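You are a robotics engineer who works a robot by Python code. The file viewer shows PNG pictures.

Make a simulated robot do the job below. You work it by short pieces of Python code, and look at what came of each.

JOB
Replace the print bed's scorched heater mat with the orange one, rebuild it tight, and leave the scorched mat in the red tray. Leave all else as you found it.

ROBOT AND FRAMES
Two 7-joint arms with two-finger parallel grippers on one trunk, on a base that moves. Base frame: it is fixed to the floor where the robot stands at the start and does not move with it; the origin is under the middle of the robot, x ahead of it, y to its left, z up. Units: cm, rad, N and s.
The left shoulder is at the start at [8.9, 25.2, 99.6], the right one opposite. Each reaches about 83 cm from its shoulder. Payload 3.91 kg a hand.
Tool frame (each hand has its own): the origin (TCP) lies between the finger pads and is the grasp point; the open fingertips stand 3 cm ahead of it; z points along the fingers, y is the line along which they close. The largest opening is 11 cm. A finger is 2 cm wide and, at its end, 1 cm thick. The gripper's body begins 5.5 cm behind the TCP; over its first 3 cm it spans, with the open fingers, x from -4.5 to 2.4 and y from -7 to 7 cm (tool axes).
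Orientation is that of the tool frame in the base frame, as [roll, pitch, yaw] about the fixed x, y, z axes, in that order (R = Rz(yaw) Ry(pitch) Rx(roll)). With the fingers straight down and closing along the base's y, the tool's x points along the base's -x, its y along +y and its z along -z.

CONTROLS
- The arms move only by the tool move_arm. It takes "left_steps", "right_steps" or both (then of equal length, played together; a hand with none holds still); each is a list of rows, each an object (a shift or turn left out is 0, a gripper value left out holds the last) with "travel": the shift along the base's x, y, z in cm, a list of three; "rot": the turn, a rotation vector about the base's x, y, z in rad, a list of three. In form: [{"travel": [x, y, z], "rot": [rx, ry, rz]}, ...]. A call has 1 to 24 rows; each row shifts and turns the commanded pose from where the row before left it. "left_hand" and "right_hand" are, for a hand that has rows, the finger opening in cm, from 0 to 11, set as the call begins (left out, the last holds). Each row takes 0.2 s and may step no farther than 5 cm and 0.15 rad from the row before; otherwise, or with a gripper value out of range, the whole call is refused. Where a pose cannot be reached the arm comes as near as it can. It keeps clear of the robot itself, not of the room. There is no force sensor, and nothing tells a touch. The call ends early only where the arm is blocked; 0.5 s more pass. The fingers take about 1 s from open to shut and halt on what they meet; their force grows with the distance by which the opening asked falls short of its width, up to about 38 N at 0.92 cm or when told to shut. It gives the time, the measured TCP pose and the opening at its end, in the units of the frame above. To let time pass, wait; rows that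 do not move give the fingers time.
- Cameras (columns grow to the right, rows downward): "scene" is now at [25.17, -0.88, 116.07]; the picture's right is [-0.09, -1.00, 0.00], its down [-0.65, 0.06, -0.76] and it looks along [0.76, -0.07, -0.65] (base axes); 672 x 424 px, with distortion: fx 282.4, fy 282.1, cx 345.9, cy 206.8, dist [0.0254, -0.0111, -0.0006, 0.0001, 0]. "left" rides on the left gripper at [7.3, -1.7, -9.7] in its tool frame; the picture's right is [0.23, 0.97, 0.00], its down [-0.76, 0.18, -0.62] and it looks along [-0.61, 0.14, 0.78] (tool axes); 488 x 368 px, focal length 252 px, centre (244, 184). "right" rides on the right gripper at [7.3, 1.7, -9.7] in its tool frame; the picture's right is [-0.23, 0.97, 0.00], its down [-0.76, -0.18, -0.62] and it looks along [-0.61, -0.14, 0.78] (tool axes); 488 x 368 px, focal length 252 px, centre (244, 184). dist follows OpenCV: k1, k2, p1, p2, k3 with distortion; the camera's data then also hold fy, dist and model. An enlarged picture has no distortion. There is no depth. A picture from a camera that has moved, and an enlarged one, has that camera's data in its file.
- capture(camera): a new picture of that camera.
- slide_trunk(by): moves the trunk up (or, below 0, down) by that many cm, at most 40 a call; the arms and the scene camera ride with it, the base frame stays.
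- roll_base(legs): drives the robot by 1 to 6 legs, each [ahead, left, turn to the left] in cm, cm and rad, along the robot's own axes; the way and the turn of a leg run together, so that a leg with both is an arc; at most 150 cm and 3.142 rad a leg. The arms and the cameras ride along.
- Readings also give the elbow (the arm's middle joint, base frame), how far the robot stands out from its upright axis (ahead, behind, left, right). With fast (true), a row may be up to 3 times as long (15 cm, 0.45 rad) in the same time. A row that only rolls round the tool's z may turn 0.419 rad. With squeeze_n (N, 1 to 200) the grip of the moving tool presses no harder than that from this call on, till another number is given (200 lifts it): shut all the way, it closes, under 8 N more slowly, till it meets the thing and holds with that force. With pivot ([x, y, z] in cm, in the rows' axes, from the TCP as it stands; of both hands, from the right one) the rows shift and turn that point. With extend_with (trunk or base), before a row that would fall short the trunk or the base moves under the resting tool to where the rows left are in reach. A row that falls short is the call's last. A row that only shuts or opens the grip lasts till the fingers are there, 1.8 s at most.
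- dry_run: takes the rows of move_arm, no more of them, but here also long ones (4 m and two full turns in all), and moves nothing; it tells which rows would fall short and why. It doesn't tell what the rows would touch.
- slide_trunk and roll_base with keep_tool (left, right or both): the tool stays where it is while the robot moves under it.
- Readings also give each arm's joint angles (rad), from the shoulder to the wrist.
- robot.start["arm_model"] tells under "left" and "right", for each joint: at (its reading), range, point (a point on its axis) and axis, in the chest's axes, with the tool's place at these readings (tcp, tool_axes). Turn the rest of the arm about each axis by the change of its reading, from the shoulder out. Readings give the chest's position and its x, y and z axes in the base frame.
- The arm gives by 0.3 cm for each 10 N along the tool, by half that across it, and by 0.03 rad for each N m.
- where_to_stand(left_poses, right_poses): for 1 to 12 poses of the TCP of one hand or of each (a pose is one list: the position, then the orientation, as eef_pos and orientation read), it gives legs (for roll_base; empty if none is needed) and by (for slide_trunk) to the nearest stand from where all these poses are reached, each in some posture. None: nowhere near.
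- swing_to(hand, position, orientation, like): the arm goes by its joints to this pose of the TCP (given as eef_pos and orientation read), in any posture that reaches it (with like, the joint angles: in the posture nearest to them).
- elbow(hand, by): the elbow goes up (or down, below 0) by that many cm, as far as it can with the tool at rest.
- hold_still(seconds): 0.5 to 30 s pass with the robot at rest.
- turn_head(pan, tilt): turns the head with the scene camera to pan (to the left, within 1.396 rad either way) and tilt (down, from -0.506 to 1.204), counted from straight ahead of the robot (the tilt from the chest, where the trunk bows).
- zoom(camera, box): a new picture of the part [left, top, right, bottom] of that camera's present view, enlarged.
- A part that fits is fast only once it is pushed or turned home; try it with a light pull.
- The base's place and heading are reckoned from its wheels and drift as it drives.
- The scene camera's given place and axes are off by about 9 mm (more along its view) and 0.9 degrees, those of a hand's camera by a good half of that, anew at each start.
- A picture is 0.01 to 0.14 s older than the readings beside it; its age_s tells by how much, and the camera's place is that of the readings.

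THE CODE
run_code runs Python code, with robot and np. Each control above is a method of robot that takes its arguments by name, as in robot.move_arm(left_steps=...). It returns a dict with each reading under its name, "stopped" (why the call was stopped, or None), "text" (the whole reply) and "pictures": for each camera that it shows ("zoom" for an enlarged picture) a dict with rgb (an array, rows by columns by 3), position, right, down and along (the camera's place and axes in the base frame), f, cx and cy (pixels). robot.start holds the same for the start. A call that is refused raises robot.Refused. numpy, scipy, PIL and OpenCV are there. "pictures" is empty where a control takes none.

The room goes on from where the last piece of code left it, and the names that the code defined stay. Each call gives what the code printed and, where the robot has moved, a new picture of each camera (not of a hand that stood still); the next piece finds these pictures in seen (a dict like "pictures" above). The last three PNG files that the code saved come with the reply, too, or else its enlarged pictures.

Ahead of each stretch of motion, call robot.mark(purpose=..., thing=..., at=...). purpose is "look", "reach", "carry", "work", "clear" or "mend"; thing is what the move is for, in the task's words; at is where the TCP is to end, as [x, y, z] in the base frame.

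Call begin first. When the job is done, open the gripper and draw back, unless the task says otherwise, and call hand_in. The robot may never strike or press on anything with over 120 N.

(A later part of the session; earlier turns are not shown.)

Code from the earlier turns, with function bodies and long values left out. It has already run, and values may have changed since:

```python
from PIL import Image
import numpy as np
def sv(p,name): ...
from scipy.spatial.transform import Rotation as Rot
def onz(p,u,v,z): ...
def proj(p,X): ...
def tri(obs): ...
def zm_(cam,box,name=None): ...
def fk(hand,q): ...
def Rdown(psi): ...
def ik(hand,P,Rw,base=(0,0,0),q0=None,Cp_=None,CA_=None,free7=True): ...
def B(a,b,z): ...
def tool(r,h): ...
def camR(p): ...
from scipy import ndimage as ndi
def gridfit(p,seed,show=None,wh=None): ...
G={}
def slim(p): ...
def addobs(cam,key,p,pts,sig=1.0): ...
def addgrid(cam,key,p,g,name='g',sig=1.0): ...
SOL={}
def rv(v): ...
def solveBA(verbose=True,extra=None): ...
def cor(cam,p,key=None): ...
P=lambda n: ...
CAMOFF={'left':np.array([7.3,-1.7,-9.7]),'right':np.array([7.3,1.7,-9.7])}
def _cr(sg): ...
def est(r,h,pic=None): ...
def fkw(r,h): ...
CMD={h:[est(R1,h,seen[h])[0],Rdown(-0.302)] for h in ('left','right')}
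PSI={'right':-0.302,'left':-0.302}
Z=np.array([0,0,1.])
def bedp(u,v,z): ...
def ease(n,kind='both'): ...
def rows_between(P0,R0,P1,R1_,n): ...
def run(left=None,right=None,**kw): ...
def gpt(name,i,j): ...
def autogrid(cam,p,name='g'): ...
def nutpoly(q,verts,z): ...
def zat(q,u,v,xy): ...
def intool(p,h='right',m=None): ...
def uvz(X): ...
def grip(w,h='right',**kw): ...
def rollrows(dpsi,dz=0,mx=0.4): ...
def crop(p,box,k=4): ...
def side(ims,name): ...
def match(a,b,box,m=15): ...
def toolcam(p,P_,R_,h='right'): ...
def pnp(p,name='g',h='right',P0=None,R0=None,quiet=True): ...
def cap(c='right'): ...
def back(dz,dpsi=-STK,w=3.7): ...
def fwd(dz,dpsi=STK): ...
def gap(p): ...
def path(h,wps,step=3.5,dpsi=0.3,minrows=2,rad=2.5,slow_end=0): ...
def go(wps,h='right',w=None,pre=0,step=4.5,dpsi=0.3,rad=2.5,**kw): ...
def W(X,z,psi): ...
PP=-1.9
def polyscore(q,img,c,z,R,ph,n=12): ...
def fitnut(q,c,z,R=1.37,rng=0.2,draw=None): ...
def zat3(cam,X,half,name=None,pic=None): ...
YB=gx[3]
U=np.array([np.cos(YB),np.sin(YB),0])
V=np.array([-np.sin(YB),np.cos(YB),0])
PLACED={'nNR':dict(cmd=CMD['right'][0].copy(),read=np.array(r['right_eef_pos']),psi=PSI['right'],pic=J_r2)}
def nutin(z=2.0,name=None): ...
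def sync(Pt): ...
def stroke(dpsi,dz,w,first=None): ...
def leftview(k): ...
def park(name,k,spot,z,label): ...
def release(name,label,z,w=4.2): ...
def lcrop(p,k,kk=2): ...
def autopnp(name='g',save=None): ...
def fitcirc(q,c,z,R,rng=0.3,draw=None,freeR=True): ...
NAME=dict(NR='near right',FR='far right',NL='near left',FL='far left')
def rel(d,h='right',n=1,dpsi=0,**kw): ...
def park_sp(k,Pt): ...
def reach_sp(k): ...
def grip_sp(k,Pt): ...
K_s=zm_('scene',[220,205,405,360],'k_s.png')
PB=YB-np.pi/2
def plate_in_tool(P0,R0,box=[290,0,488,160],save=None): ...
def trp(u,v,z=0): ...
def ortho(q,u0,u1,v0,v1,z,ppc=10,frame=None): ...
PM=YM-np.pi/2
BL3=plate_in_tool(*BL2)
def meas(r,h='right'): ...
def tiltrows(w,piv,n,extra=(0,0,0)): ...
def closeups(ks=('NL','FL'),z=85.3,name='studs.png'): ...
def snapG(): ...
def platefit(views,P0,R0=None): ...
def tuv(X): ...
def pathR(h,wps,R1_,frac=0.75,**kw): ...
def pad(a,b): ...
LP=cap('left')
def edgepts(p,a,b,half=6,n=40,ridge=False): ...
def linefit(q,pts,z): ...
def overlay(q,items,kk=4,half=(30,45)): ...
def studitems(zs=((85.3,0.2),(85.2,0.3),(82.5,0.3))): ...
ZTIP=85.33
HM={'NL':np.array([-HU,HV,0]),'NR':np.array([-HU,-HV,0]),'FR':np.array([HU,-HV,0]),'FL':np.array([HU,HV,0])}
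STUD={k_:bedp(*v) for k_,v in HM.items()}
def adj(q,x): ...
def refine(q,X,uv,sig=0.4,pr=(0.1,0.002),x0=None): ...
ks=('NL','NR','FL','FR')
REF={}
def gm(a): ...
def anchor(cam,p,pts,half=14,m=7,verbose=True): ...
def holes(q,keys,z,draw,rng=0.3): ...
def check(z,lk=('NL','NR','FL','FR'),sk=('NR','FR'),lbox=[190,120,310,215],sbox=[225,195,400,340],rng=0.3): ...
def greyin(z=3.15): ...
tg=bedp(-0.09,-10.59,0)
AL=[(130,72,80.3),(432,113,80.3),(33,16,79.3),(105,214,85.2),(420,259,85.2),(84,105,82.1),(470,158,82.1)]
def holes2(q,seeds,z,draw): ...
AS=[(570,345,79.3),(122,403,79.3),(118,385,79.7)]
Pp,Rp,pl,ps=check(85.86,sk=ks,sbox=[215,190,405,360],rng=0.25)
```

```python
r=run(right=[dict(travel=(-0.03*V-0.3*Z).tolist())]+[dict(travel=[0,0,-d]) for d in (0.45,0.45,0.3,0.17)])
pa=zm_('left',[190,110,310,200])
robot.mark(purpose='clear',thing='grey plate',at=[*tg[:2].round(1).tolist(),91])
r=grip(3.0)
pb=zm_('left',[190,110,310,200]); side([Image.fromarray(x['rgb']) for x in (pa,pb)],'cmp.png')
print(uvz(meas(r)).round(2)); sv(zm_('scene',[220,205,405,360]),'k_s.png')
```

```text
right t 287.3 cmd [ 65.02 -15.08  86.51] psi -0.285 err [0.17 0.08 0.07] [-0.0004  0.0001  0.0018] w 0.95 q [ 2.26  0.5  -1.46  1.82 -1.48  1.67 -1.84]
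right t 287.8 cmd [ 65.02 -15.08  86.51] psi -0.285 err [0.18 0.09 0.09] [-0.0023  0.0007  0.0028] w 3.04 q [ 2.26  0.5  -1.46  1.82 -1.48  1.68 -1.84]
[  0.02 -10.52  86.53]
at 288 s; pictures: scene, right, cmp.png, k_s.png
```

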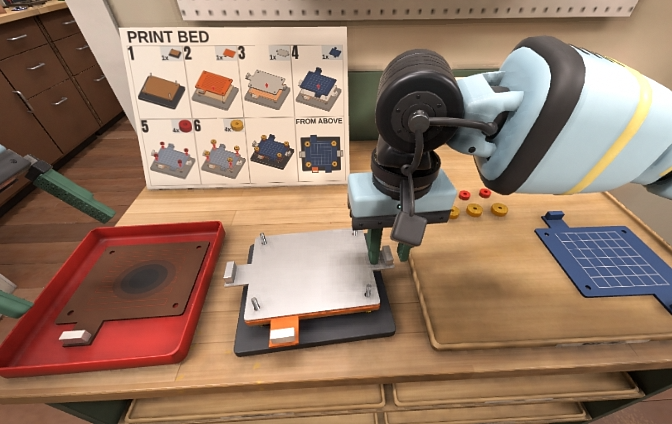

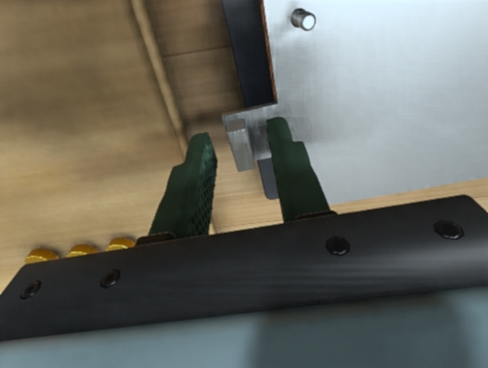

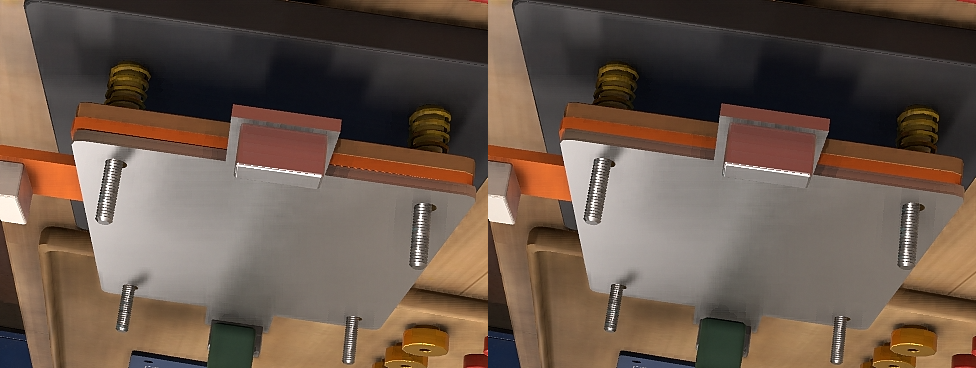

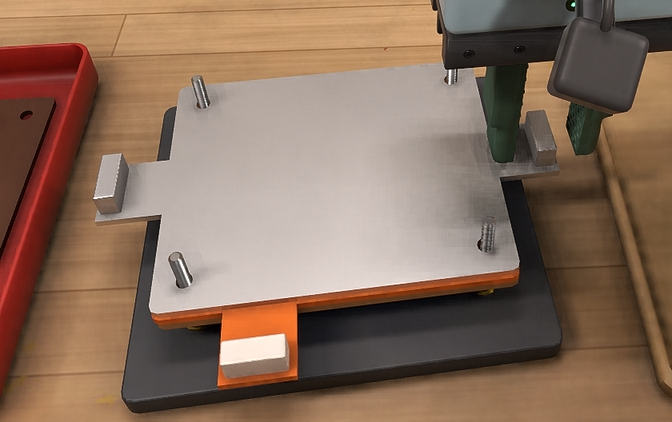

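```python
sync(0.5*(CMD['right'][0]+meas(r)))
g=PLACED['blue']['meas']
robot.mark(purpose='reach',thing='blue plate',at=g.round(1).tolist())
here=CMD['right'][0]
rows=path('right',[W(here,90.5,YB),W(g,88.5,PM),W(g,g[2]+0.3,PM)],step=4.5,rad=2.0)
w=Rot.from_matrix(Rdown(YB)@CMD['right'][1].T).as_rotvec(); print(w,PSI['right']-YB)
rows[1]['rot']=(np.array(rows[1]['rot'])+w).tolist()
r=run(right=rows,fast=True); print(Rot.from_matrix(Rdown(PM)@CMD['right'][1].T).as_rotvec())
print(meas(r).round(2)); BL4=plate_in_tool(*BL3)
sv(zm_('right',[170,95,320,208]),'k_r.png')
```

```text
[-0.01823142  0.00534933  0.        ] 0.0
right t 291.2 cmd [ 44.64 -49.28  82.28] psi -1.939 err [0.15 0.17 0.02] [-0.0015 -0.0011 -0.0002] w 3.04 q [ 2.14  1.58 -1.46  2.02 -1.55  1.61 -1.06]
[ 0.00002916 -0.00001123 -0.0000002 ]
[ 44.73 -49.15  82.32]
plate in tool n 23 rms 0.10 [3.297 8.953 3.376] rot vs nominal [ 0.0004 -0.0016  0.0004]
at 291 s; pictures: scene, right, k_r.png
```

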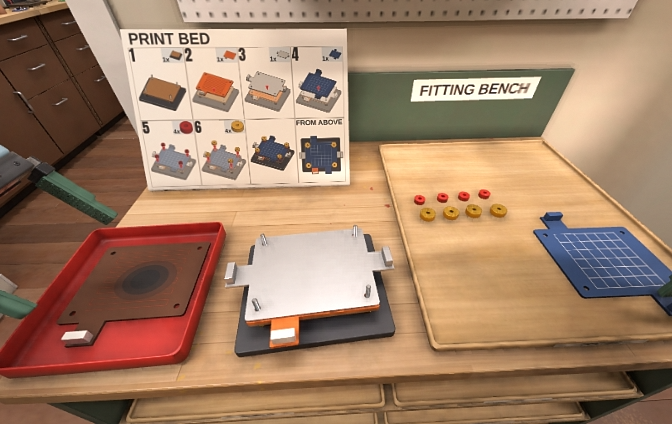

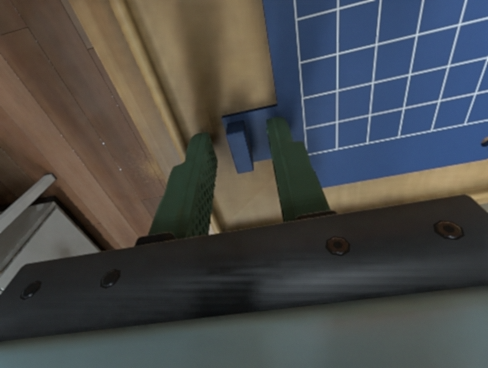

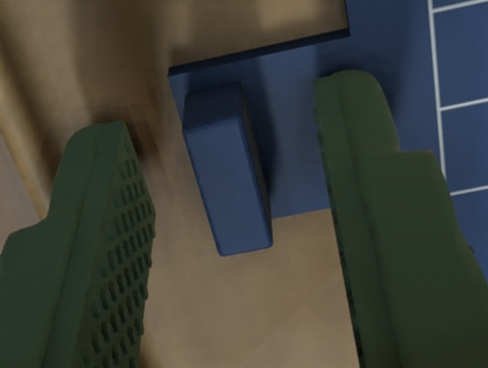

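```python
corr=CMD['right'][1]@(BL4[0]-np.array([3.45,9.01,3.17])); print(corr)
r=rel(corr); r=grip(0)
BL5=plate_in_tool(*BL4); assert 3.0<BL5[0][2]<3.4
sync(0.5*(CMD['right'][0]+meas(r)))
tg=bedp(-BL5[0][1],-BL5[0][0],0); zh=ZTIP+0.35+0.6+BL5[0][2]
robot.mark(purpose='carry',thing='blue plate',at=[*tg[:2].round(1).tolist(),86.7])
here=CMD['right'][0]
r=go([W(here,89.5,PM),W(tg,92,PB),W(tg,zh,PB)],step=3.4,rad=2.0)
m=meas(r); print(uvz(m).round(2)); BL6=plate_in_tool(*BL5)
H_l=zm_('left',[190,120,310,215],'k_l.png'); H_s=zm_('scene',[215,190,405,360],'k_s.png'); hh=zm_('right',[270,145,355,209],'k_g.png')
```

```text
[-0.1083097  -0.12165835 -0.20567025]
right t 291.7 cmd [ 44.53 -49.4   82.07] psi -1.939 err [ 0.38  0.16 -0.04] [-0.0003 -0.0037  0.0018] w 3.04 q [ 2.13  1.58 -1.46  2.02 -1.55  1.61 -1.07]
right t 292.5 cmd [ 44.53 -49.4   82.07] psi -1.939 err [ 0.37  0.15 -0.04] [-0.0003 -0.0037  0.0018] w 0.91 q [ 2.13  1.58 -1.46  2.02 -1.55  1.61 -1.07]
plate in tool n 24 rms 0.14 [3.401 9.002 3.172] rot vs nominal [ 0.0009 -0.0019 -0.0001]
right t 296.7 cmd [58.55 -5.71 89.45] psi -1.856 err [ 0.07 -0.07 -0.  ] [-0.0042  0.007   0.0026] w 0.91 q [ 2.39  0.33 -1.49  1.98 -1.34  1.64  0.07]
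[-8.89 -3.39 89.46]
plate in tool n 24 rms 0.13 [3.397 9.002 3.181] rot vs nominal [ 0.0025 -0.0015  0.0006]
at 297 s; pictures: scene, right, k_l.png, k_s.png, k_g.png
```

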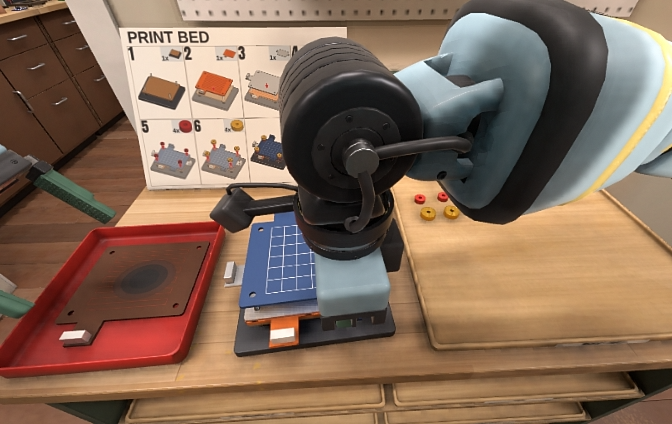

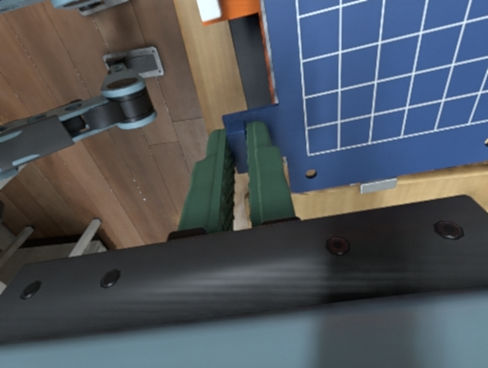

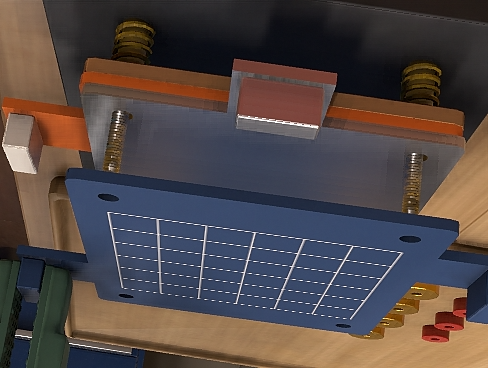

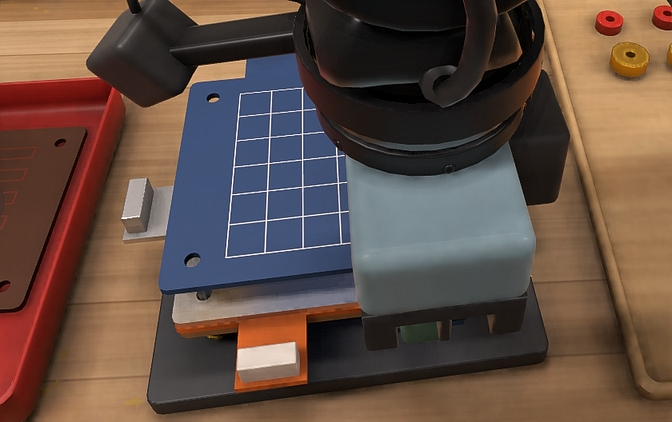

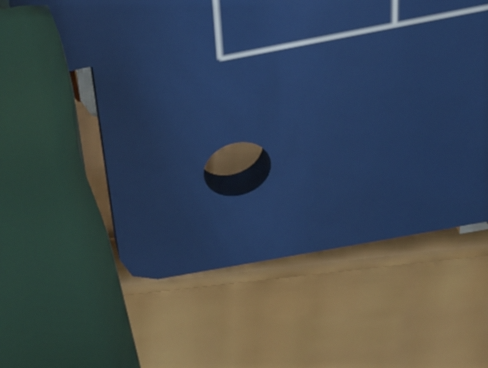

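```python
def checkblue(z,pl=None,ps=None):
    pl=pl or zm_('left',[190,120,310,215],'k_l.png'); ps=ps or zm_('scene',[215,190,405,360])
    ql=anchor('left',pl,AL); qs=anchor('scene',ps,AS); ims=[]; c=SOL['cell'][0]
    k4=[(0,0),(6,0),(6,6),(0,6)]; g=gridfit(ps,dict(zip(k4,proj(qs,[bedp((i-3)*c,(j-3)*c,z) for i,j in k4]))))
    gs={((i-3)*c,(j-3)*c,0):uv for (i,j),uv in g.items() if i%2==0}
    hl=holes(ql,ks,z,ims,0.4); hs=holes(qs,('NL','FL'),z,ims,0.2); side(ims,'o1.png')
    platefit([(ql,hl),(qs,hs)],bedp(0,0,z))
    Pp,Rp=platefit([(ql,hl),(qs,{**hs,**gs})],bedp(0,0,z))
    print({k_:(uvz(Pp+Rp@HM[k_])-HM[k_]).round(3).tolist() for k_ in ks}); return Pp,Rp
Pp,Rp=checkblue(86.2,H_l,H_s)
```

```text
left anchor [(0.82, [-0.1, 0.0]), (0.87, [0.1, 0.1]), (0.82, [-0.6, -0.1]), (0.92, [-0.1, 0.1])] res 0.22
scene anchor [(0.9, [-0.1, -0.4]), (0.97, [-0.3, 0.1]), (0.96, [-0.4, 0.0])] res 0.07
grid 160 rms cells 0.0054 24
plate uvz [ 0.083 -0.064 86.248] rot about u,v,z [-0.0043  0.0066  0.0004] rms px 0.16
plate uvz [ 0.086 -0.071 86.246] rot about u,v,z [-0.0044  0.0074  0.0009] rms px 0.14
{'NL': [0.08, -0.075, 86.254], 'NR': [0.092, -0.075, 86.315], 'FL': [0.079, -0.066, 86.178], 'FR': [0.091, -0.066, 86.238]}
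at 297 s; pictures: o1.png
```

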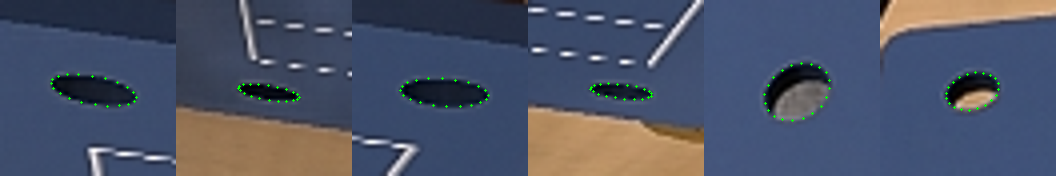

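```python
r=run(right=tiltrows(0.003*U-0.005*V,[0,0,-3.2],2,extra=-0.07*U+0.06*V-0.37*Z))
Pp,Rp=checkblue(85.88)
```

```text
right t 297.4 cmd [58.48 -5.64 89.08] psi -1.856 err [ 0.04 -0.08  0.02] [-0.0003  0.0026  0.0026] w 0.91 q [ 2.38  0.34 -1.49  1.99 -1.36  1.62  0.08]
left anchor [(0.79, [-0.4, 0.1]), (0.85, [-0.0, 0.1]), (0.83, [-0.9, -0.2]), (0.92, [-0.2, 0.1])] res 0.22
scene anchor [(0.9, [-0.1, -0.4]), (0.97, [-0.2, 0.1]), (0.97, [-0.3, 0.1])] res 0.08
grid 161 rms cells 0.0051 24
plate uvz [-0.071 -0.106 85.864] rot about u,v,z [0.0023 0.0014 0.0003] rms px 0.19
plate uvz [-0.069 -0.112 85.863] rot about u,v,z [0.0021 0.0022 0.0007] rms px 0.15
{'NL': [-0.074, -0.116, 85.888], 'NR': [-0.064, -0.116, 85.86], 'FL': [-0.074, -0.108, 85.865], 'FR': [-0.064, -0.108, 85.837]}
at 297 s; pictures: scene, right, k_l.png, o1.png
```

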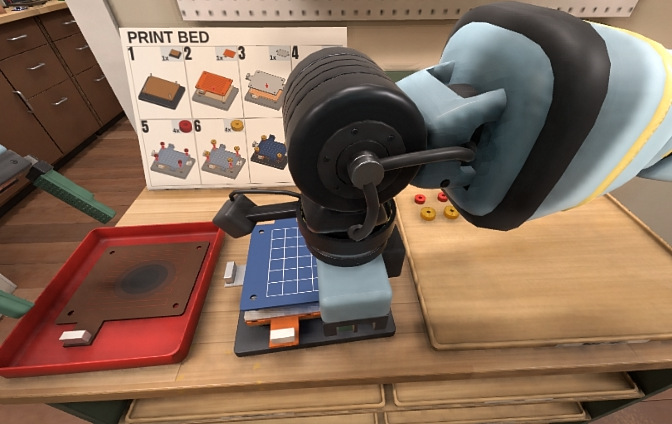

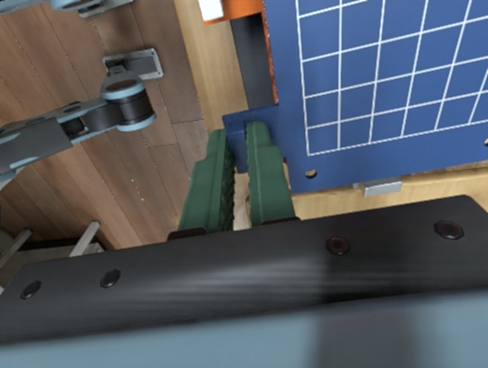

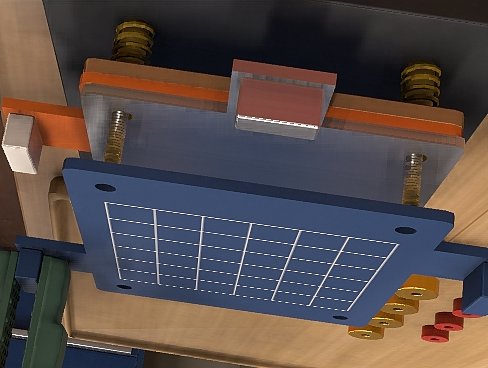

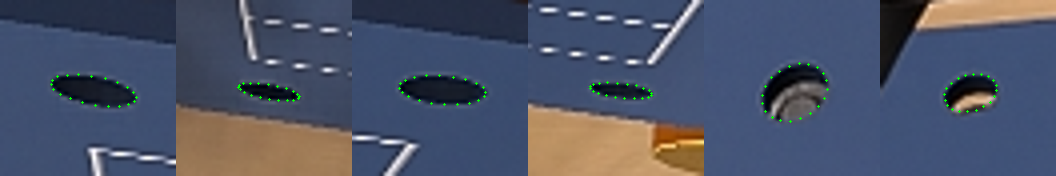

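```python
r=rel(0.055*U+0.09*V-0.06*Z)
Pp,Rp=checkblue(85.8); e=uvz(Pp)[:2]
if np.linalg.norm(e)<0.1:
    r=run(right=[dict(travel=(-0.6*(e[0]*U+e[1]*V)-0.1*Z).tolist())]+[dict(travel=[0,0,-d]) for d in (0.15,0.2,0.25,0.25)])
    sv(zm_('left',[190,120,310,215]),'k_l.png'); sv(zm_('scene',[215,190,405,360]),'k_s.png'); sv(zm_('right',[270,145,355,209]),'k_g.png')
```

```text
right t 297.9 cmd [58.56 -5.57 89.02] psi -1.856 err [-0.02 -0.11 -0.01] [-0.0003  0.0026  0.0026] w 0.91 q [ 2.38  0.33 -1.49  1.99 -1.36  1.62  0.08]
left anchor [(0.8, [-0.1, -0.0]), (0.86, [-0.0, 0.1]), (0.82, [-0.8, -0.3]), (0.92, [0.0, -0.0])] res 0.33
scene anchor [(0.9, [-0.1, -0.4]), (0.97, [-0.2, 0.1]), (0.96, [-0.3, 0.1])] res 0.08
grid 158 rms cells 0.0051 24
plate uvz [-0.073 -0.014 85.816] rot about u,v,z [0.0021 0.0015 0.0001] rms px 0.18
plate uvz [-0.071 -0.024 85.813] rot about u,v,z [0.002  0.0023 0.0006] rms px 0.15
{'NL': [-0.075, -0.027, 85.838], 'NR': [-0.067, -0.027, 85.811], 'FL': [-0.075, -0.021, 85.815], 'FR': [-0.067, -0.021, 85.788]}
right t 299.3 cmd [58.61 -5.57 88.07] psi -1.856 err [-0.12  0.04 -0.16] [-0.0027  0.0012  0.0016] w 0.91 q [ 2.37  0.33 -1.5   1.99 -1.38  1.61  0.09]
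at 299 s; pictures: scene, right, k_l.png, k_s.png, k_g.png
```

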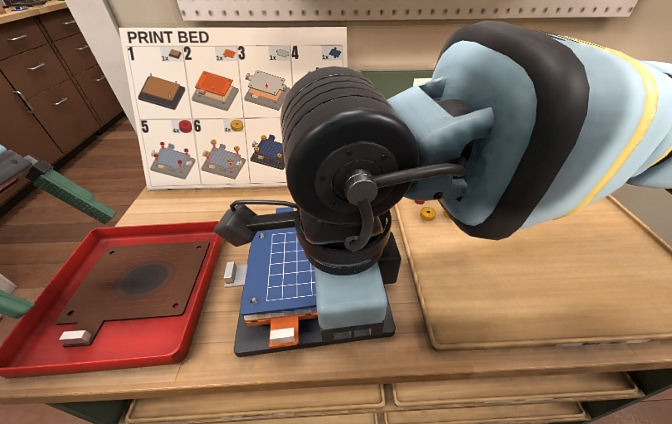

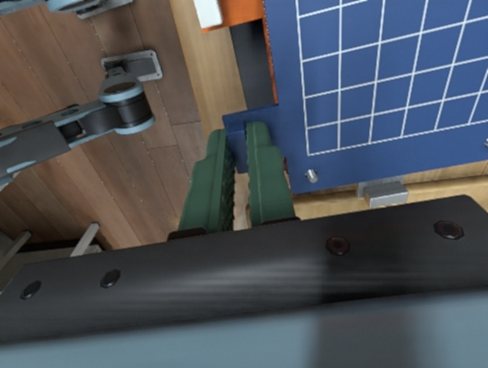

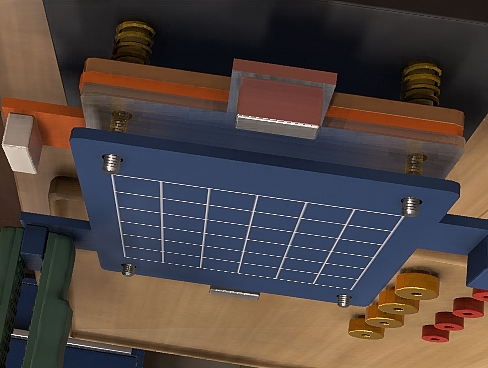

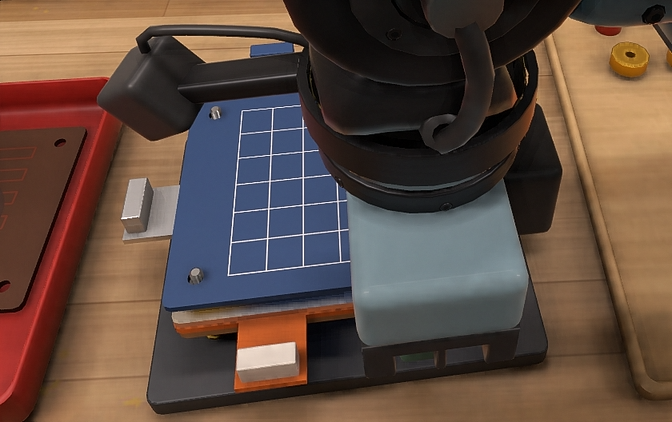

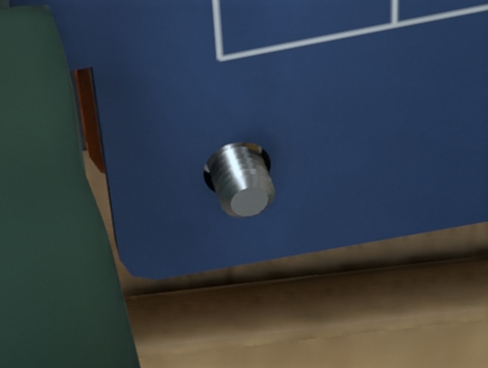

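```python
r=run(right=[dict(travel=[0,0,-d]) for d in (0.3,0.4,0.35,0.17)])
pa=zm_('left',[190,110,310,200])
robot.mark(purpose='clear',thing='blue plate',at=[*tg[:2].round(1).tolist(),91])
r=grip(3.6)
pb=zm_('left',[190,110,310,200]); side([Image.fromarray(x['rgb']) for x in (pa,pb)],'cmp.png')
m=meas(r); print(uvz(m).round(2)); sync(0.5*(CMD['right'][0]+m))
for n in PLACED:
    if n[0] in 'ns': print(n,PLACED[n]['cmd'].round(2),PLACED[n]['read'],(PLACED[n]['pic']['position']-Rdown(PP)@CAMOFF['right']).round(2))
```

```text
right t 300.4 cmd [58.61 -5.57 86.85] psi -1.856 err [ 0.14  0.05 -0.14] [-0.0003  0.0026  0.0026] w 0.91 q [ 2.35  0.33 -1.52  2.   -1.41  1.6   0.08]
right t 301.4 cmd [58.61 -5.57 86.85] psi -1.856 err [ 0.15  0.05 -0.14] [-0.0003  0.0026  0.0026] w 3.64 q [ 2.35  0.33 -1.52  2.   -1.41  1.6   0.08]
[-8.89 -3.22 86.72]
nNR [ 69.33 -41.71  82.3 ] [ 69.24 -41.51  82.46] [ 69.06 -41.57  82.4 ]
nFR [ 70.76 -37.45  82.3 ] [ 70.96 -37.38  82.54] [ 70.89 -37.57  82.46]
nNL [ 72.19 -33.18  81.95] [ 72.26 -33.04  81.89] [ 72.19 -33.11  81.97]
nFL [ 73.62 -28.91  82.25] [ 73.52 -29.09  82.19] [ 73.52 -28.98  82.03]
sFR [ 75.5  -39.04  81.75] [ 75.46 -38.91  81.85] [ 75.4  -39.11  82.06]
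sNR [ 74.07 -43.3   81.67] [ 74.41 -43.16  81.75] [ 74.22 -43.18  81.69]
sNL [ 76.93 -34.77  81.82] [ 76.78 -34.95  81.66] [ 76.55 -34.9   81.57]
sFL [ 78.36 -30.5   81.77] [ 78.06 -30.22  81.64] [ 77.95 -30.31  81.69]
at 301 s; pictures: scene, right, cmp.png
```

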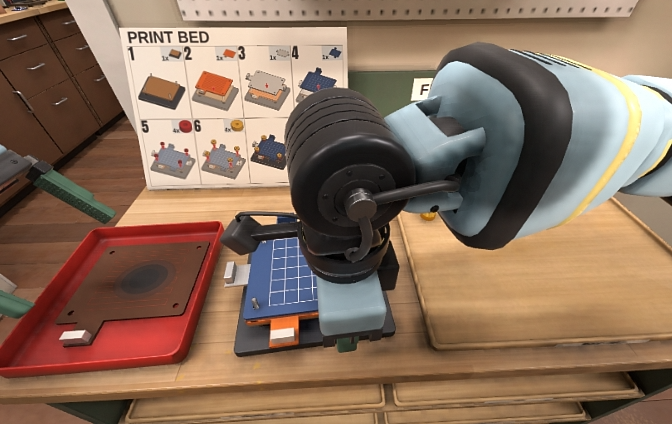

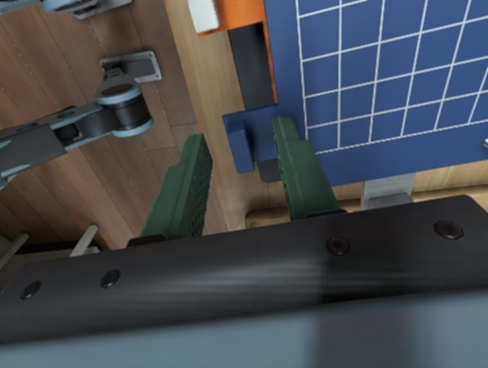

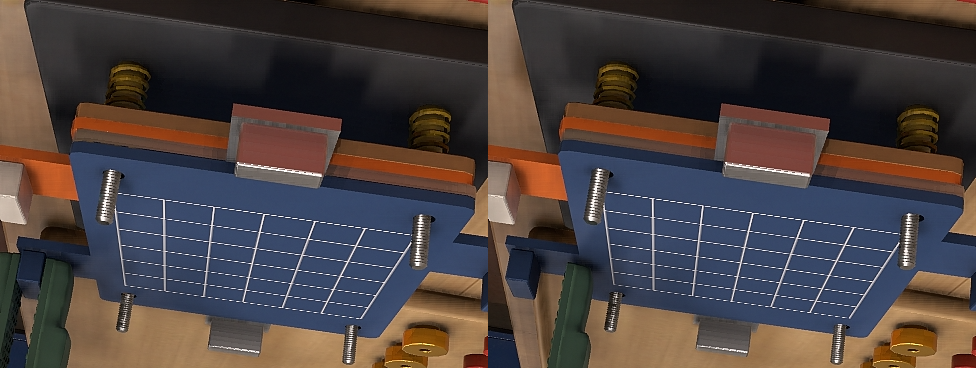

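```python
def spot(n):
    d=PLACED[n]; return 0.5*(d['read']+d['pic']['position']-Rdown(d['psi'])@CAMOFF['right'])
def reach_part(n,label,z,w,psi=PP,off=(0,0,0)):
    g=spot(n)+off; robot.mark(purpose='reach',thing=label,at=[*g[:2].round(1).tolist(),z])
    here=CMD['right'][0]
    return go([W(here,91,PSI['right']),W(g,88,psi),W(g,z,psi)],w=w,rad=2.0,dpsi=0.35)
r=reach_part('sFL','far left red spacer',81.8,3.6)
m=meas(r); print(m.round(2)); p=zm_('right',[170,95,320,208]); ims=[]
print(fitcirc(intool(p),(0,0),m[2]-79.4,1.02,draw=ims,rng=0.4)); side(ims,'k_r.png')
ps=zm_('scene',[220,205,405,360],'k_s.png'); pl=zm_('left',[190,110,310,200])
qs=anchor('scene',ps,AS+[(167,248,85.3),(498,210,85.3)]); ql=anchor('left',pl,AL); c=SOL['cell'][0]
k4=[(0,0),(6,0),(6,6),(0,6)]; g=gridfit(ps,dict(zip(k4,proj(qs,[bedp((i-3)*c,(j-3)*c,83.55) for i,j in k4]))))
gs={((i-3)*c,(j-3)*c,0):uv for (i,j),uv in g.items()}
g=gridfit(pl,dict(zip(k4,proj(ql,[bedp((i-3)*c,(j-3)*c,83.55) for i,j in k4])))); gl={((i-3)*c,(j-3)*c,0):uv for (i,j),uv in g.items()}
Pp,Rp=platefit([(qs,gs)],bedp(0,0,83.55)); Pp,Rp=platefit([(qs,gs),(ql,gl)],bedp(0,0,83.55))
qk=anchor('scene',K_s,AS+[(167,248,85.3),(498,210,85.3)]); platefit([(qk,{((i-3)*c,(j-3)*c,0):uv for (i,j),uv in G['K_s'].items()})],bedp(0,0,83.55));
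```

```text
right t 304.5 cmd [ 78.01 -30.26  81.8 ] psi -1.900 err [ 0.05  0.07 -0.08] [0.0014 0.001  0.0004] w 3.64 q [ 2.21  0.43 -1.57  1.08 -1.57  1.58 -0.89]
[ 78.08 -30.16  81.68]
(array([-0.14789996,  0.060657  ,  1.03583027]), np.float64(5.944755740635651))
scene anchor [(0.97, [-0.0, 0.1]), (0.98, [-0.2, 0.1]), (0.97, [-0.2, -0.0]), (0.8, [-0.3, 0.3]), (0.91, [-0.1, -0.2])] res 0.2
left anchor [(0.84, [-0.2, 0.0]), (0.91, [-0.2, 0.0]), (0.98, [-0.1, 0.0]), (0.85, [-0.5, -0.2]), (0.92, [0.2, -0.1])] res 0.27
grid 336 rms cells 0.0052 49
grid 308 rms cells 0.0125 45
plate uvz [ 0.128  0.066 83.529] rot about u,v,z [0.0006 0.0012 0.001 ] rms px 0.03
plate uvz [ 0.062  0.058 83.613] rot about u,v,z [0.0025 0.0015 0.0004] rms px 0.30
scene anchor [(0.97, [-0.1, -0.1]), (0.98, [0.0, -0.1]), (0.98, [-0.1, -0.2]), (0.82, [-0.1, -0.1]), (0.92, [0.0, -0.2])] res 0.07
plate uvz [ 0.054 -0.019 83.528] rot about u,v,z [0.0005 0.0008 0.0015] rms px 0.03
at 304 s; pictures: scene, right, k_r.png, k_s.png
```

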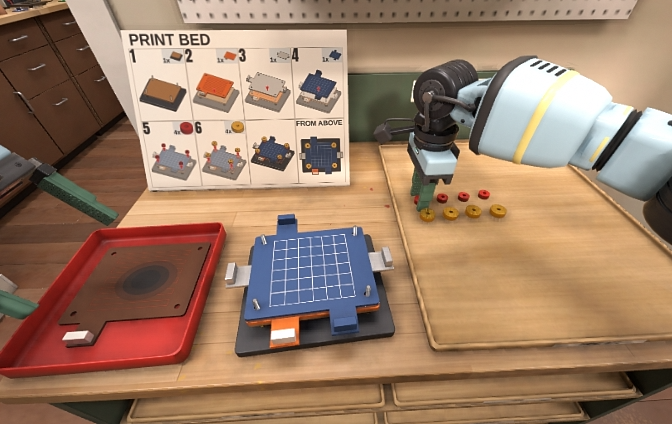

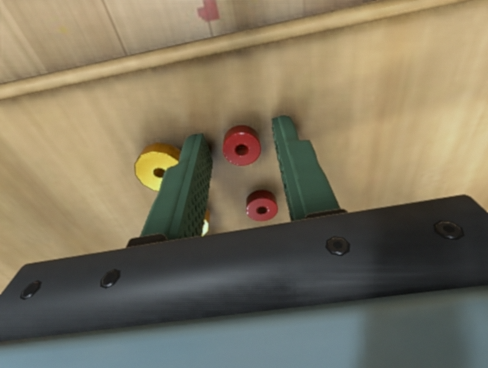

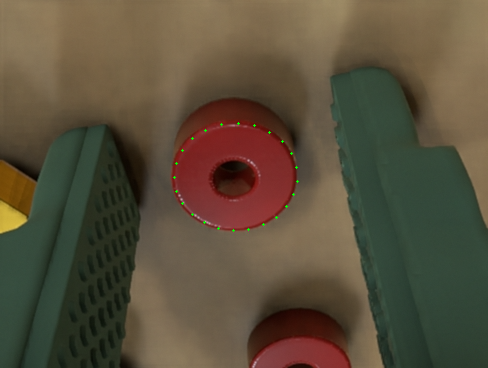

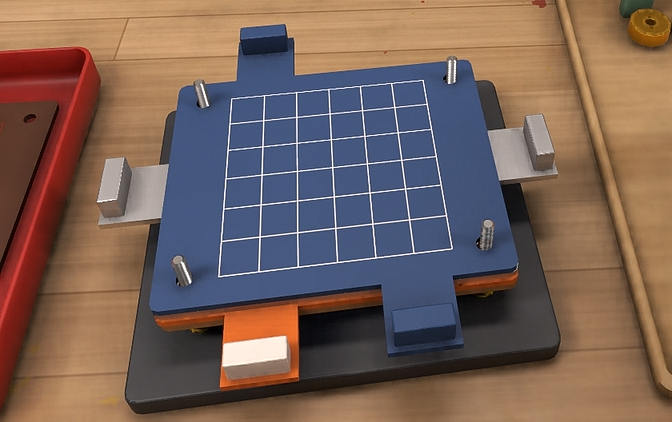

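```python
GRID_OLD=SOL[('grid','g')].copy()
SOL[('grid','g')]=GRID_OLD+np.r_[(0.074*U+0.085*V)[:2],0,0]
ZSP=79.42
def pick_sp(m):
    p=zm_('right',[170,95,320,208]); x,f=fitcirc(intool(p),(0,0),m[2]-ZSP,1.02,rng=0.4,freeR=False); print('seen',x.round(3))
    corr=CMD['right'][1]@np.array([x[0],x[1],0])+[0,0,81.72-m[2]]
    if np.linalg.norm(corr)>0.12: rel(corr*0.9)
    r=grip(0,squeeze_n=25); m=meas(r); zz=m[2]-ZSP
    p=zm_('right',[170,95,320,208]); x,f=fitcirc(intool(p),(0,0),zz,1.02,freeR=False); print('in hand',x.round(3),round(zz,2))
    sync(0.5*(CMD['right'][0]+m)); return np.array([x[0],x[1],zz])
def hover(k,inh,h,label,psi,zend,gap_=0.45):
    tgt=STUD[k]-Rdown(psi)@np.array([inh[0],inh[1],0]); z=ZTIP+gap_+h+inh[2]
    robot.mark(purpose='carry',thing=label,at=[*tgt[:2].round(1).tolist(),zend])
    here=CMD['right'][0]
    return go([W(here,89,PSI['right']),W(tgt,z+2.2,psi),W(tgt,z,psi)],rad=2.0,dpsi=0.35)
def look_sp(k,inh):
    Pt,Rt=autopnp(); p=zm_('right',[170,85,320,198]); ims=[]
    x,f=fitcirc(intool(p),(0,0),inh[2],1.02,freeR=False,draw=ims); c=Pt+Rt@np.array([x[0],x[1],inh[2]])
    print('hand cam: top centre - stud',(uvz(c)-HM[k]).round(3))
    pl=zat3('left',STUD[k]+[0,0,85.5],41); ql=adj(cor('left',pl),REF['left'][1])
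    ims+=overlay(ql,[(STUD[k]+[0,0,85.6],[(c,1.02,(0,255,0)),(c-[0,0,0.85],1.02,(0,255,0)),(STUD[k]+[0,0,ZTIP],0.2,(255,0,255)),(STUD[k]+[0,0,83.55],0.3,(255,0,255))])],2,(90,110))
    side(ims,'o1.png'); return c
k='FL'; inh=pick_sp(m)
r=hover(k,inh,0.85,NAME[k]+' red spacer',PP,86.7)
c=look_sp(k,inh)
```

```text
seen [-0.103  0.017  1.02 ]
right t 305.5 cmd [ 78.01 -30.26  81.8 ] psi -1.900 err [ 0.05  0.06 -0.1 ] [-0.0005  0.0016  0.0004] w 2.01 q [ 2.21  0.43 -1.57  1.08 -1.57  1.58 -0.89]
in hand [-0.106 -0.029  1.02 ] 2.24
right t 308.6 cmd [75.09  0.17 88.87] psi -1.900 err [-0.27  0.14  0.09] [ 0.0008 -0.0009  0.0004] w 2.01 q [ 2.35 -0.07 -1.52  1.15 -1.45  1.66 -0.31]
pnp n 16 rms 0.11 tool-cmd [-0.144 -0.116  0.028] [ 0.002  -0.0011 -0.0021] tool [74.948  0.056 88.903]
hand cam: top centre - stud [-0.082 -0.215 86.658]
at 309 s; pictures: scene, right, o1.png
```

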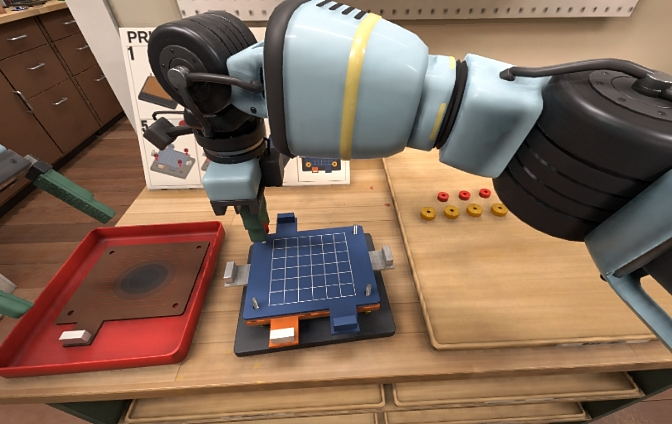

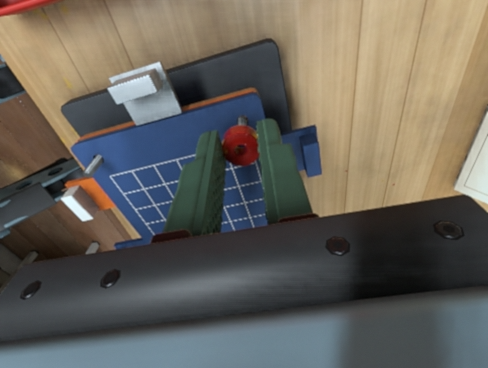

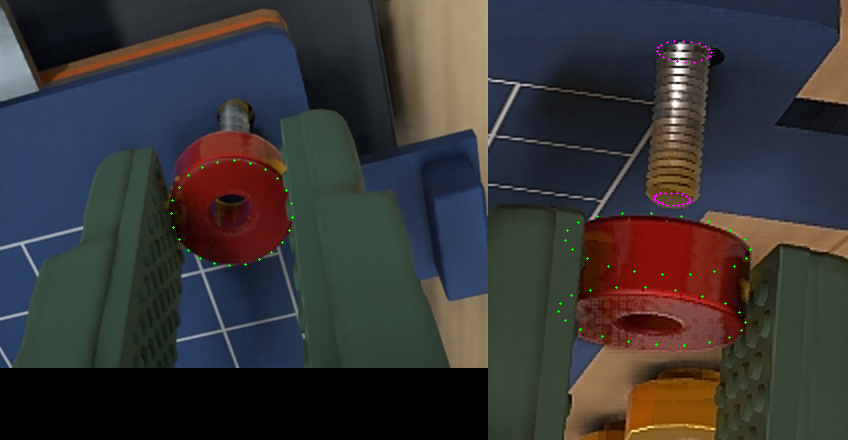

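```python
def leftcam(X,half=41):
    pw=zm_('left',[190,110,310,200]); qa=anchor('left',pw,AL,verbose=False)
    pl=zat3('left',X,half,pic=LP); q=dict(pl)
    for k_ in ('position','right','down','along'): q[k_]=qa[k_]
    return q
def look(k,inh,kind='s',useleft=True):
    Pt,Rt=autopnp(); p=zm_('right',[170,85,320,198]); ims=[None]
    if kind=='s': x,f=fitcirc(intool(p),inh[:2],inh[2],1.02,rng=0.12,freeR=False,draw=ims)
    else: x,f=fitnut(intool(p),inh[:2],inh[2],rng=0.1,draw=ims)
    ims=ims[1:]; c=Pt+Rt@np.array([x[0],x[1],inh[2]]); qr=toolcam(p,Pt,Rt); uv=proj(qr,c)[0]
    print('hand cam only',(uvz(c)-HM[k]).round(3))
    ql=leftcam(STUD[k]+[0,0,85.8]); Rr,h=(1.02,0.85) if kind=='s' else (0.8,1.35)
    if useleft:
        img=ndi.gaussian_filter(ql['rgb'].astype(float),(1,1,0))
        best=max((polyscore(ql,img,c+du*U,c[2]+dz,0.37,0,24),du,dz) for du in np.arange(-.2,.21,.015) for dz in np.arange(-.25,.26,.015))
        ul=proj(ql,c+best[1]*U+best[2]*Z)[0]; c2,e=tri([(qr,*uv),(ql,*ul)]); print('both',(uvz(c2)-HM[k]).round(3),e,np.round(best,3))
        inh[:]=Rt.T@(c2-Pt) if max(e)<0.06 else inh; c=c2 if max(e)<0.06 else c
    ims+=overlay(ql,[(STUD[k]+[0,0,85.8],[(c,0.37,(0,255,0)),(c-[0,0,h],Rr,(0,255,0)),(STUD[k]+[0,0,ZTIP],0.2,(255,0,255)),(STUD[k]+[0,0,83.55],0.3,(255,0,255))])],2,(90,110))
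    side(ims,'o1.png'); return c
c=look(k,inh); print(inh)
e=(STUD[k]-c)*[1,1,0]
r=rel(e*0.9+[0,0,ZTIP+0.85+0.15-c[2]])
c=look(k,inh)
```

```text
pnp n 16 rms 0.11 tool-cmd [-0.144 -0.116  0.028] [ 0.002  -0.0011 -0.0021] tool [74.948  0.056 88.903]
hand cam only [-0.082 -0.215 86.657]
both [-0.09  -0.167 86.76 ] [0.02, 0.02] [ 7.799 -0.02   0.095]
[-0.13147047 -0.02366297  2.14233906]
right t 309.2 cmd [75.21  0.29 88.44] psi -1.900 err [-0.13  0.19  0.01] [-0.0005  0.0016  0.0004] w 2.01 q [ 2.35 -0.08 -1.52  1.14 -1.45  1.66 -0.32]
pnp n 15 rms 0.12 tool-cmd [-0.112 -0.034  0.037] [ 0.001   0.0001 -0.0011] tool [75.1    0.26  88.482]
hand cam only [ 0.012  0.125 86.339]
both [-0.003  0.132 86.368] [0.02, 0.02] [ 8.06  -0.035  0.035]
at 309 s; pictures: scene, right, o1.png
```

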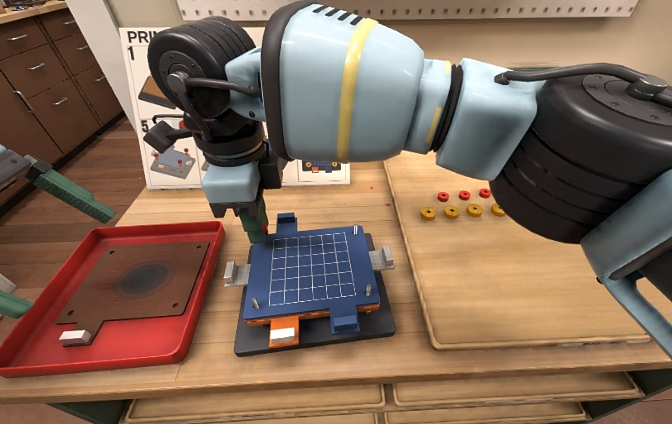

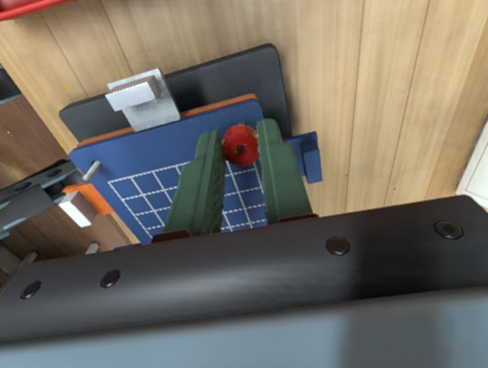

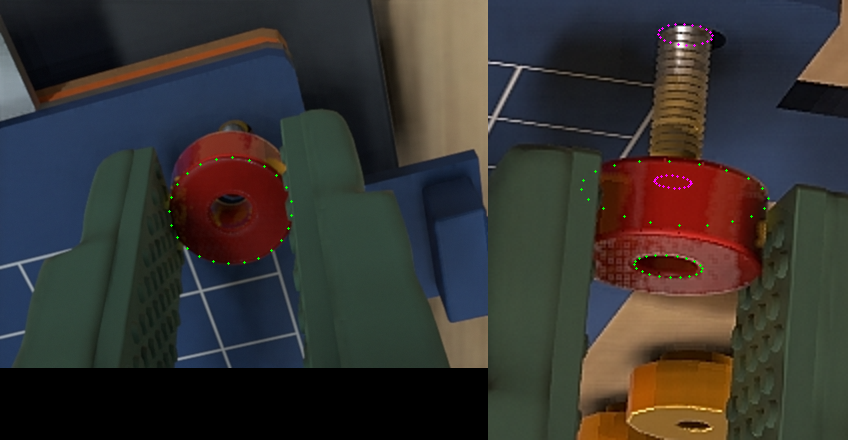

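```python
def insert(k,c,zfinal,gain=0.85,first=0.9):
    e=(STUD[k]-c)*[1,1,0]
    rows=[dict(travel=(e*gain).tolist()),dict(travel=[0,0,-0.04])]+[dict(travel=[0,0,-d*first/0.9]) for d in (0.12,0.18,0.26,0.3)]
    return run(right=rows)
r=insert(k,c,84.42); c=look(k,inh,useleft=False)
```

```text
right t 310.8 cmd [75.18  0.19 87.54] psi -1.900 err [-0.11  0.11  0.2 ] [-0.0005  0.0016  0.0004] w 2.01 q [ 2.33 -0.07 -1.53  1.15 -1.46  1.65 -0.32]
pnp n 15 rms 0.07 tool-cmd [-0.08  -0.105  0.014] [ 0.0014 -0.0001 -0.0013] tool [75.103  0.081 87.559]
hand cam only [ 0.072 -0.033 85.445]
at 311 s; pictures: scene, right, o1.png
```

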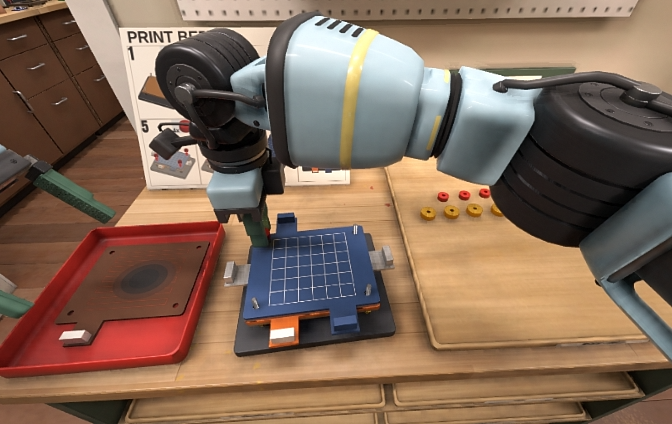

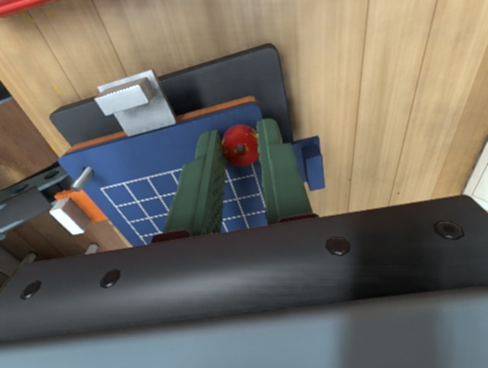

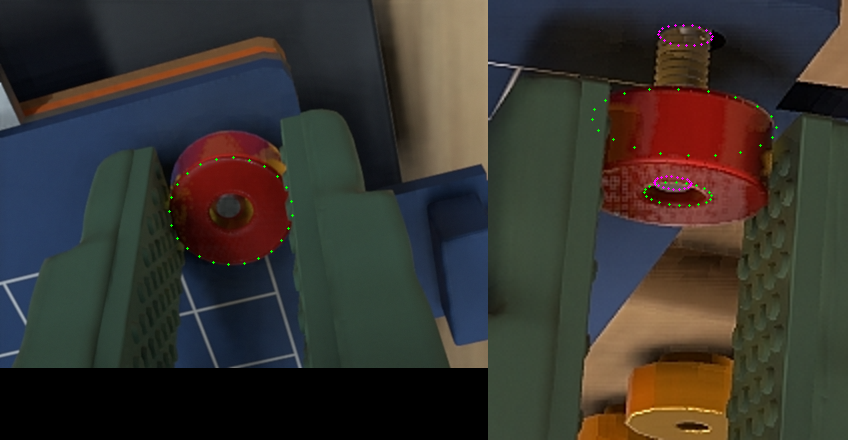

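```python
def finish_sp(k,c,inh):
    zt=max(84.47,83.55+0.12+3.0-inh[2]); d=c[2]-zt
    r=run(right=[dict(travel=[0,0,-d*f]) for f in (0.35,0.4,0.25)])
    robot.mark(purpose='clear',thing=NAME[k]+' red spacer',at=[*STUD[k][:2].round(1).tolist(),91])
    r=grip(3.6); return r
r=finish_sp(k,c,inh); pa=leftview(k)
ZSP=79.5
def pick_sp(m):
    p=zm_('right',[170,95,320,208]); x,f=fitcirc(intool(p),(0,0),m[2]-ZSP,1.02,rng=0.4,freeR=False); print('seen',x.round(3),m.round(2))
    corr=CMD['right'][1]@np.array([x[0],x[1],0])+[0,0,81.78-m[2]]
    if np.linalg.norm(corr)>0.17: rel(corr*0.8)
    r=grip(0,squeeze_n=25); m=meas(r); zz=m[2]-ZSP
    p=zm_('right',[170,95,320,208]); x,f=fitcirc(intool(p),(0,0),zz,1.02,freeR=False); print('in hand',x.round(3),round(zz,2))
    return np.array([x[0],x[1],zz])
def hover(k,inh,h,label,psi,zend,gap_=0.3,bias=(0,0,0)):
    tgt=STUD[k]-Rdown(psi)@np.array([inh[0],inh[1],0])-np.array(bias); z=ZTIP+gap_+h+inh[2]
    robot.mark(purpose='carry',thing=label,at=[*tgt[:2].round(1).tolist(),zend])
    here=CMD['right'][0]
    rows=path('right',[W(here,89,PSI['right']),W(tgt,z+2.6,psi),W(tgt,z+0.6,psi)],step=4.5,rad=2.0,dpsi=0.35)+[dict(travel=[0,0,-d]) for d in (0.3,0.2,0.1)]
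    return run(right=rows,fast=True)
k='NL'
r=reach_part('sNL','near left red spacer',81.85,3.6); inh=pick_sp(meas(r))
r=hover(k,inh,0.85,NAME[k]+' red spacer',PP,86.7)
c=look(k,inh); sv(pa,'k_l.png')
```

```text
right t 311.7 cmd [75.18  0.19 86.66] psi -1.900 err [0.01 0.01 0.11] [0.0014 0.001  0.0004] w 2.01 q [ 2.32 -0.07 -1.54  1.15 -1.47  1.63 -0.31]
right t 312.3 cmd [75.18  0.19 86.66] psi -1.900 err [0.01 0.01 0.11] [ 0.0008 -0.0009  0.0004] w 3.59 q [ 2.32 -0.07 -1.54  1.15 -1.47  1.63 -0.31]
right t 315.5 cmd [ 76.67 -34.92  81.85] psi -1.900 err [-0.03 -0.04 -0.1 ] [-0.0005  0.0016  0.0004] w 3.59 q [ 2.22  0.53 -1.56  1.1  -1.56  1.59 -0.97]
seen [0.237 0.22  1.02 ] [ 76.58 -35.04  81.77]
right t 315.9 cmd [ 76.89 -34.8   81.86] psi -1.900 err [-0.07 -0.01 -0.01] [ 0.0002  0.0004 -0.0016] w 3.59 q [ 2.22  0.52 -1.56  1.09 -1.56  1.59 -0.97]
right t 317.0 cmd [ 76.89 -34.8   81.86] psi -1.900 err [-0.07 -0.02  0.01] [ 0.0002  0.0004 -0.0016] w 1.98 q [ 2.22  0.52 -1.56  1.09 -1.56  1.59 -0.97]
in hand [ 0.056 -0.004  1.02 ] 2.33
right t 321.0 cmd [65.08  2.94 88.81] psi -1.900 err [-0.03  0.07  0.03] [ 0.0002  0.0004 -0.0016] w 1.98 q [ 2.38  0.02 -1.52  1.6  -1.4   1.62  0.04]
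pnp n 24 rms 0.06 tool-cmd [-0.017 -0.059 -0.02 ] [-0.0009  0.0007 -0.0009] tool [65.058  2.885 88.785]
hand cam only [ 0.017 -0.047 86.46 ]
both [ 0.01  -0.074 86.411] [0.0, 0.0] [ 7.494 -0.005 -0.04 ]
at 321 s; pictures: scene, right, o1.png, k_l.png
```

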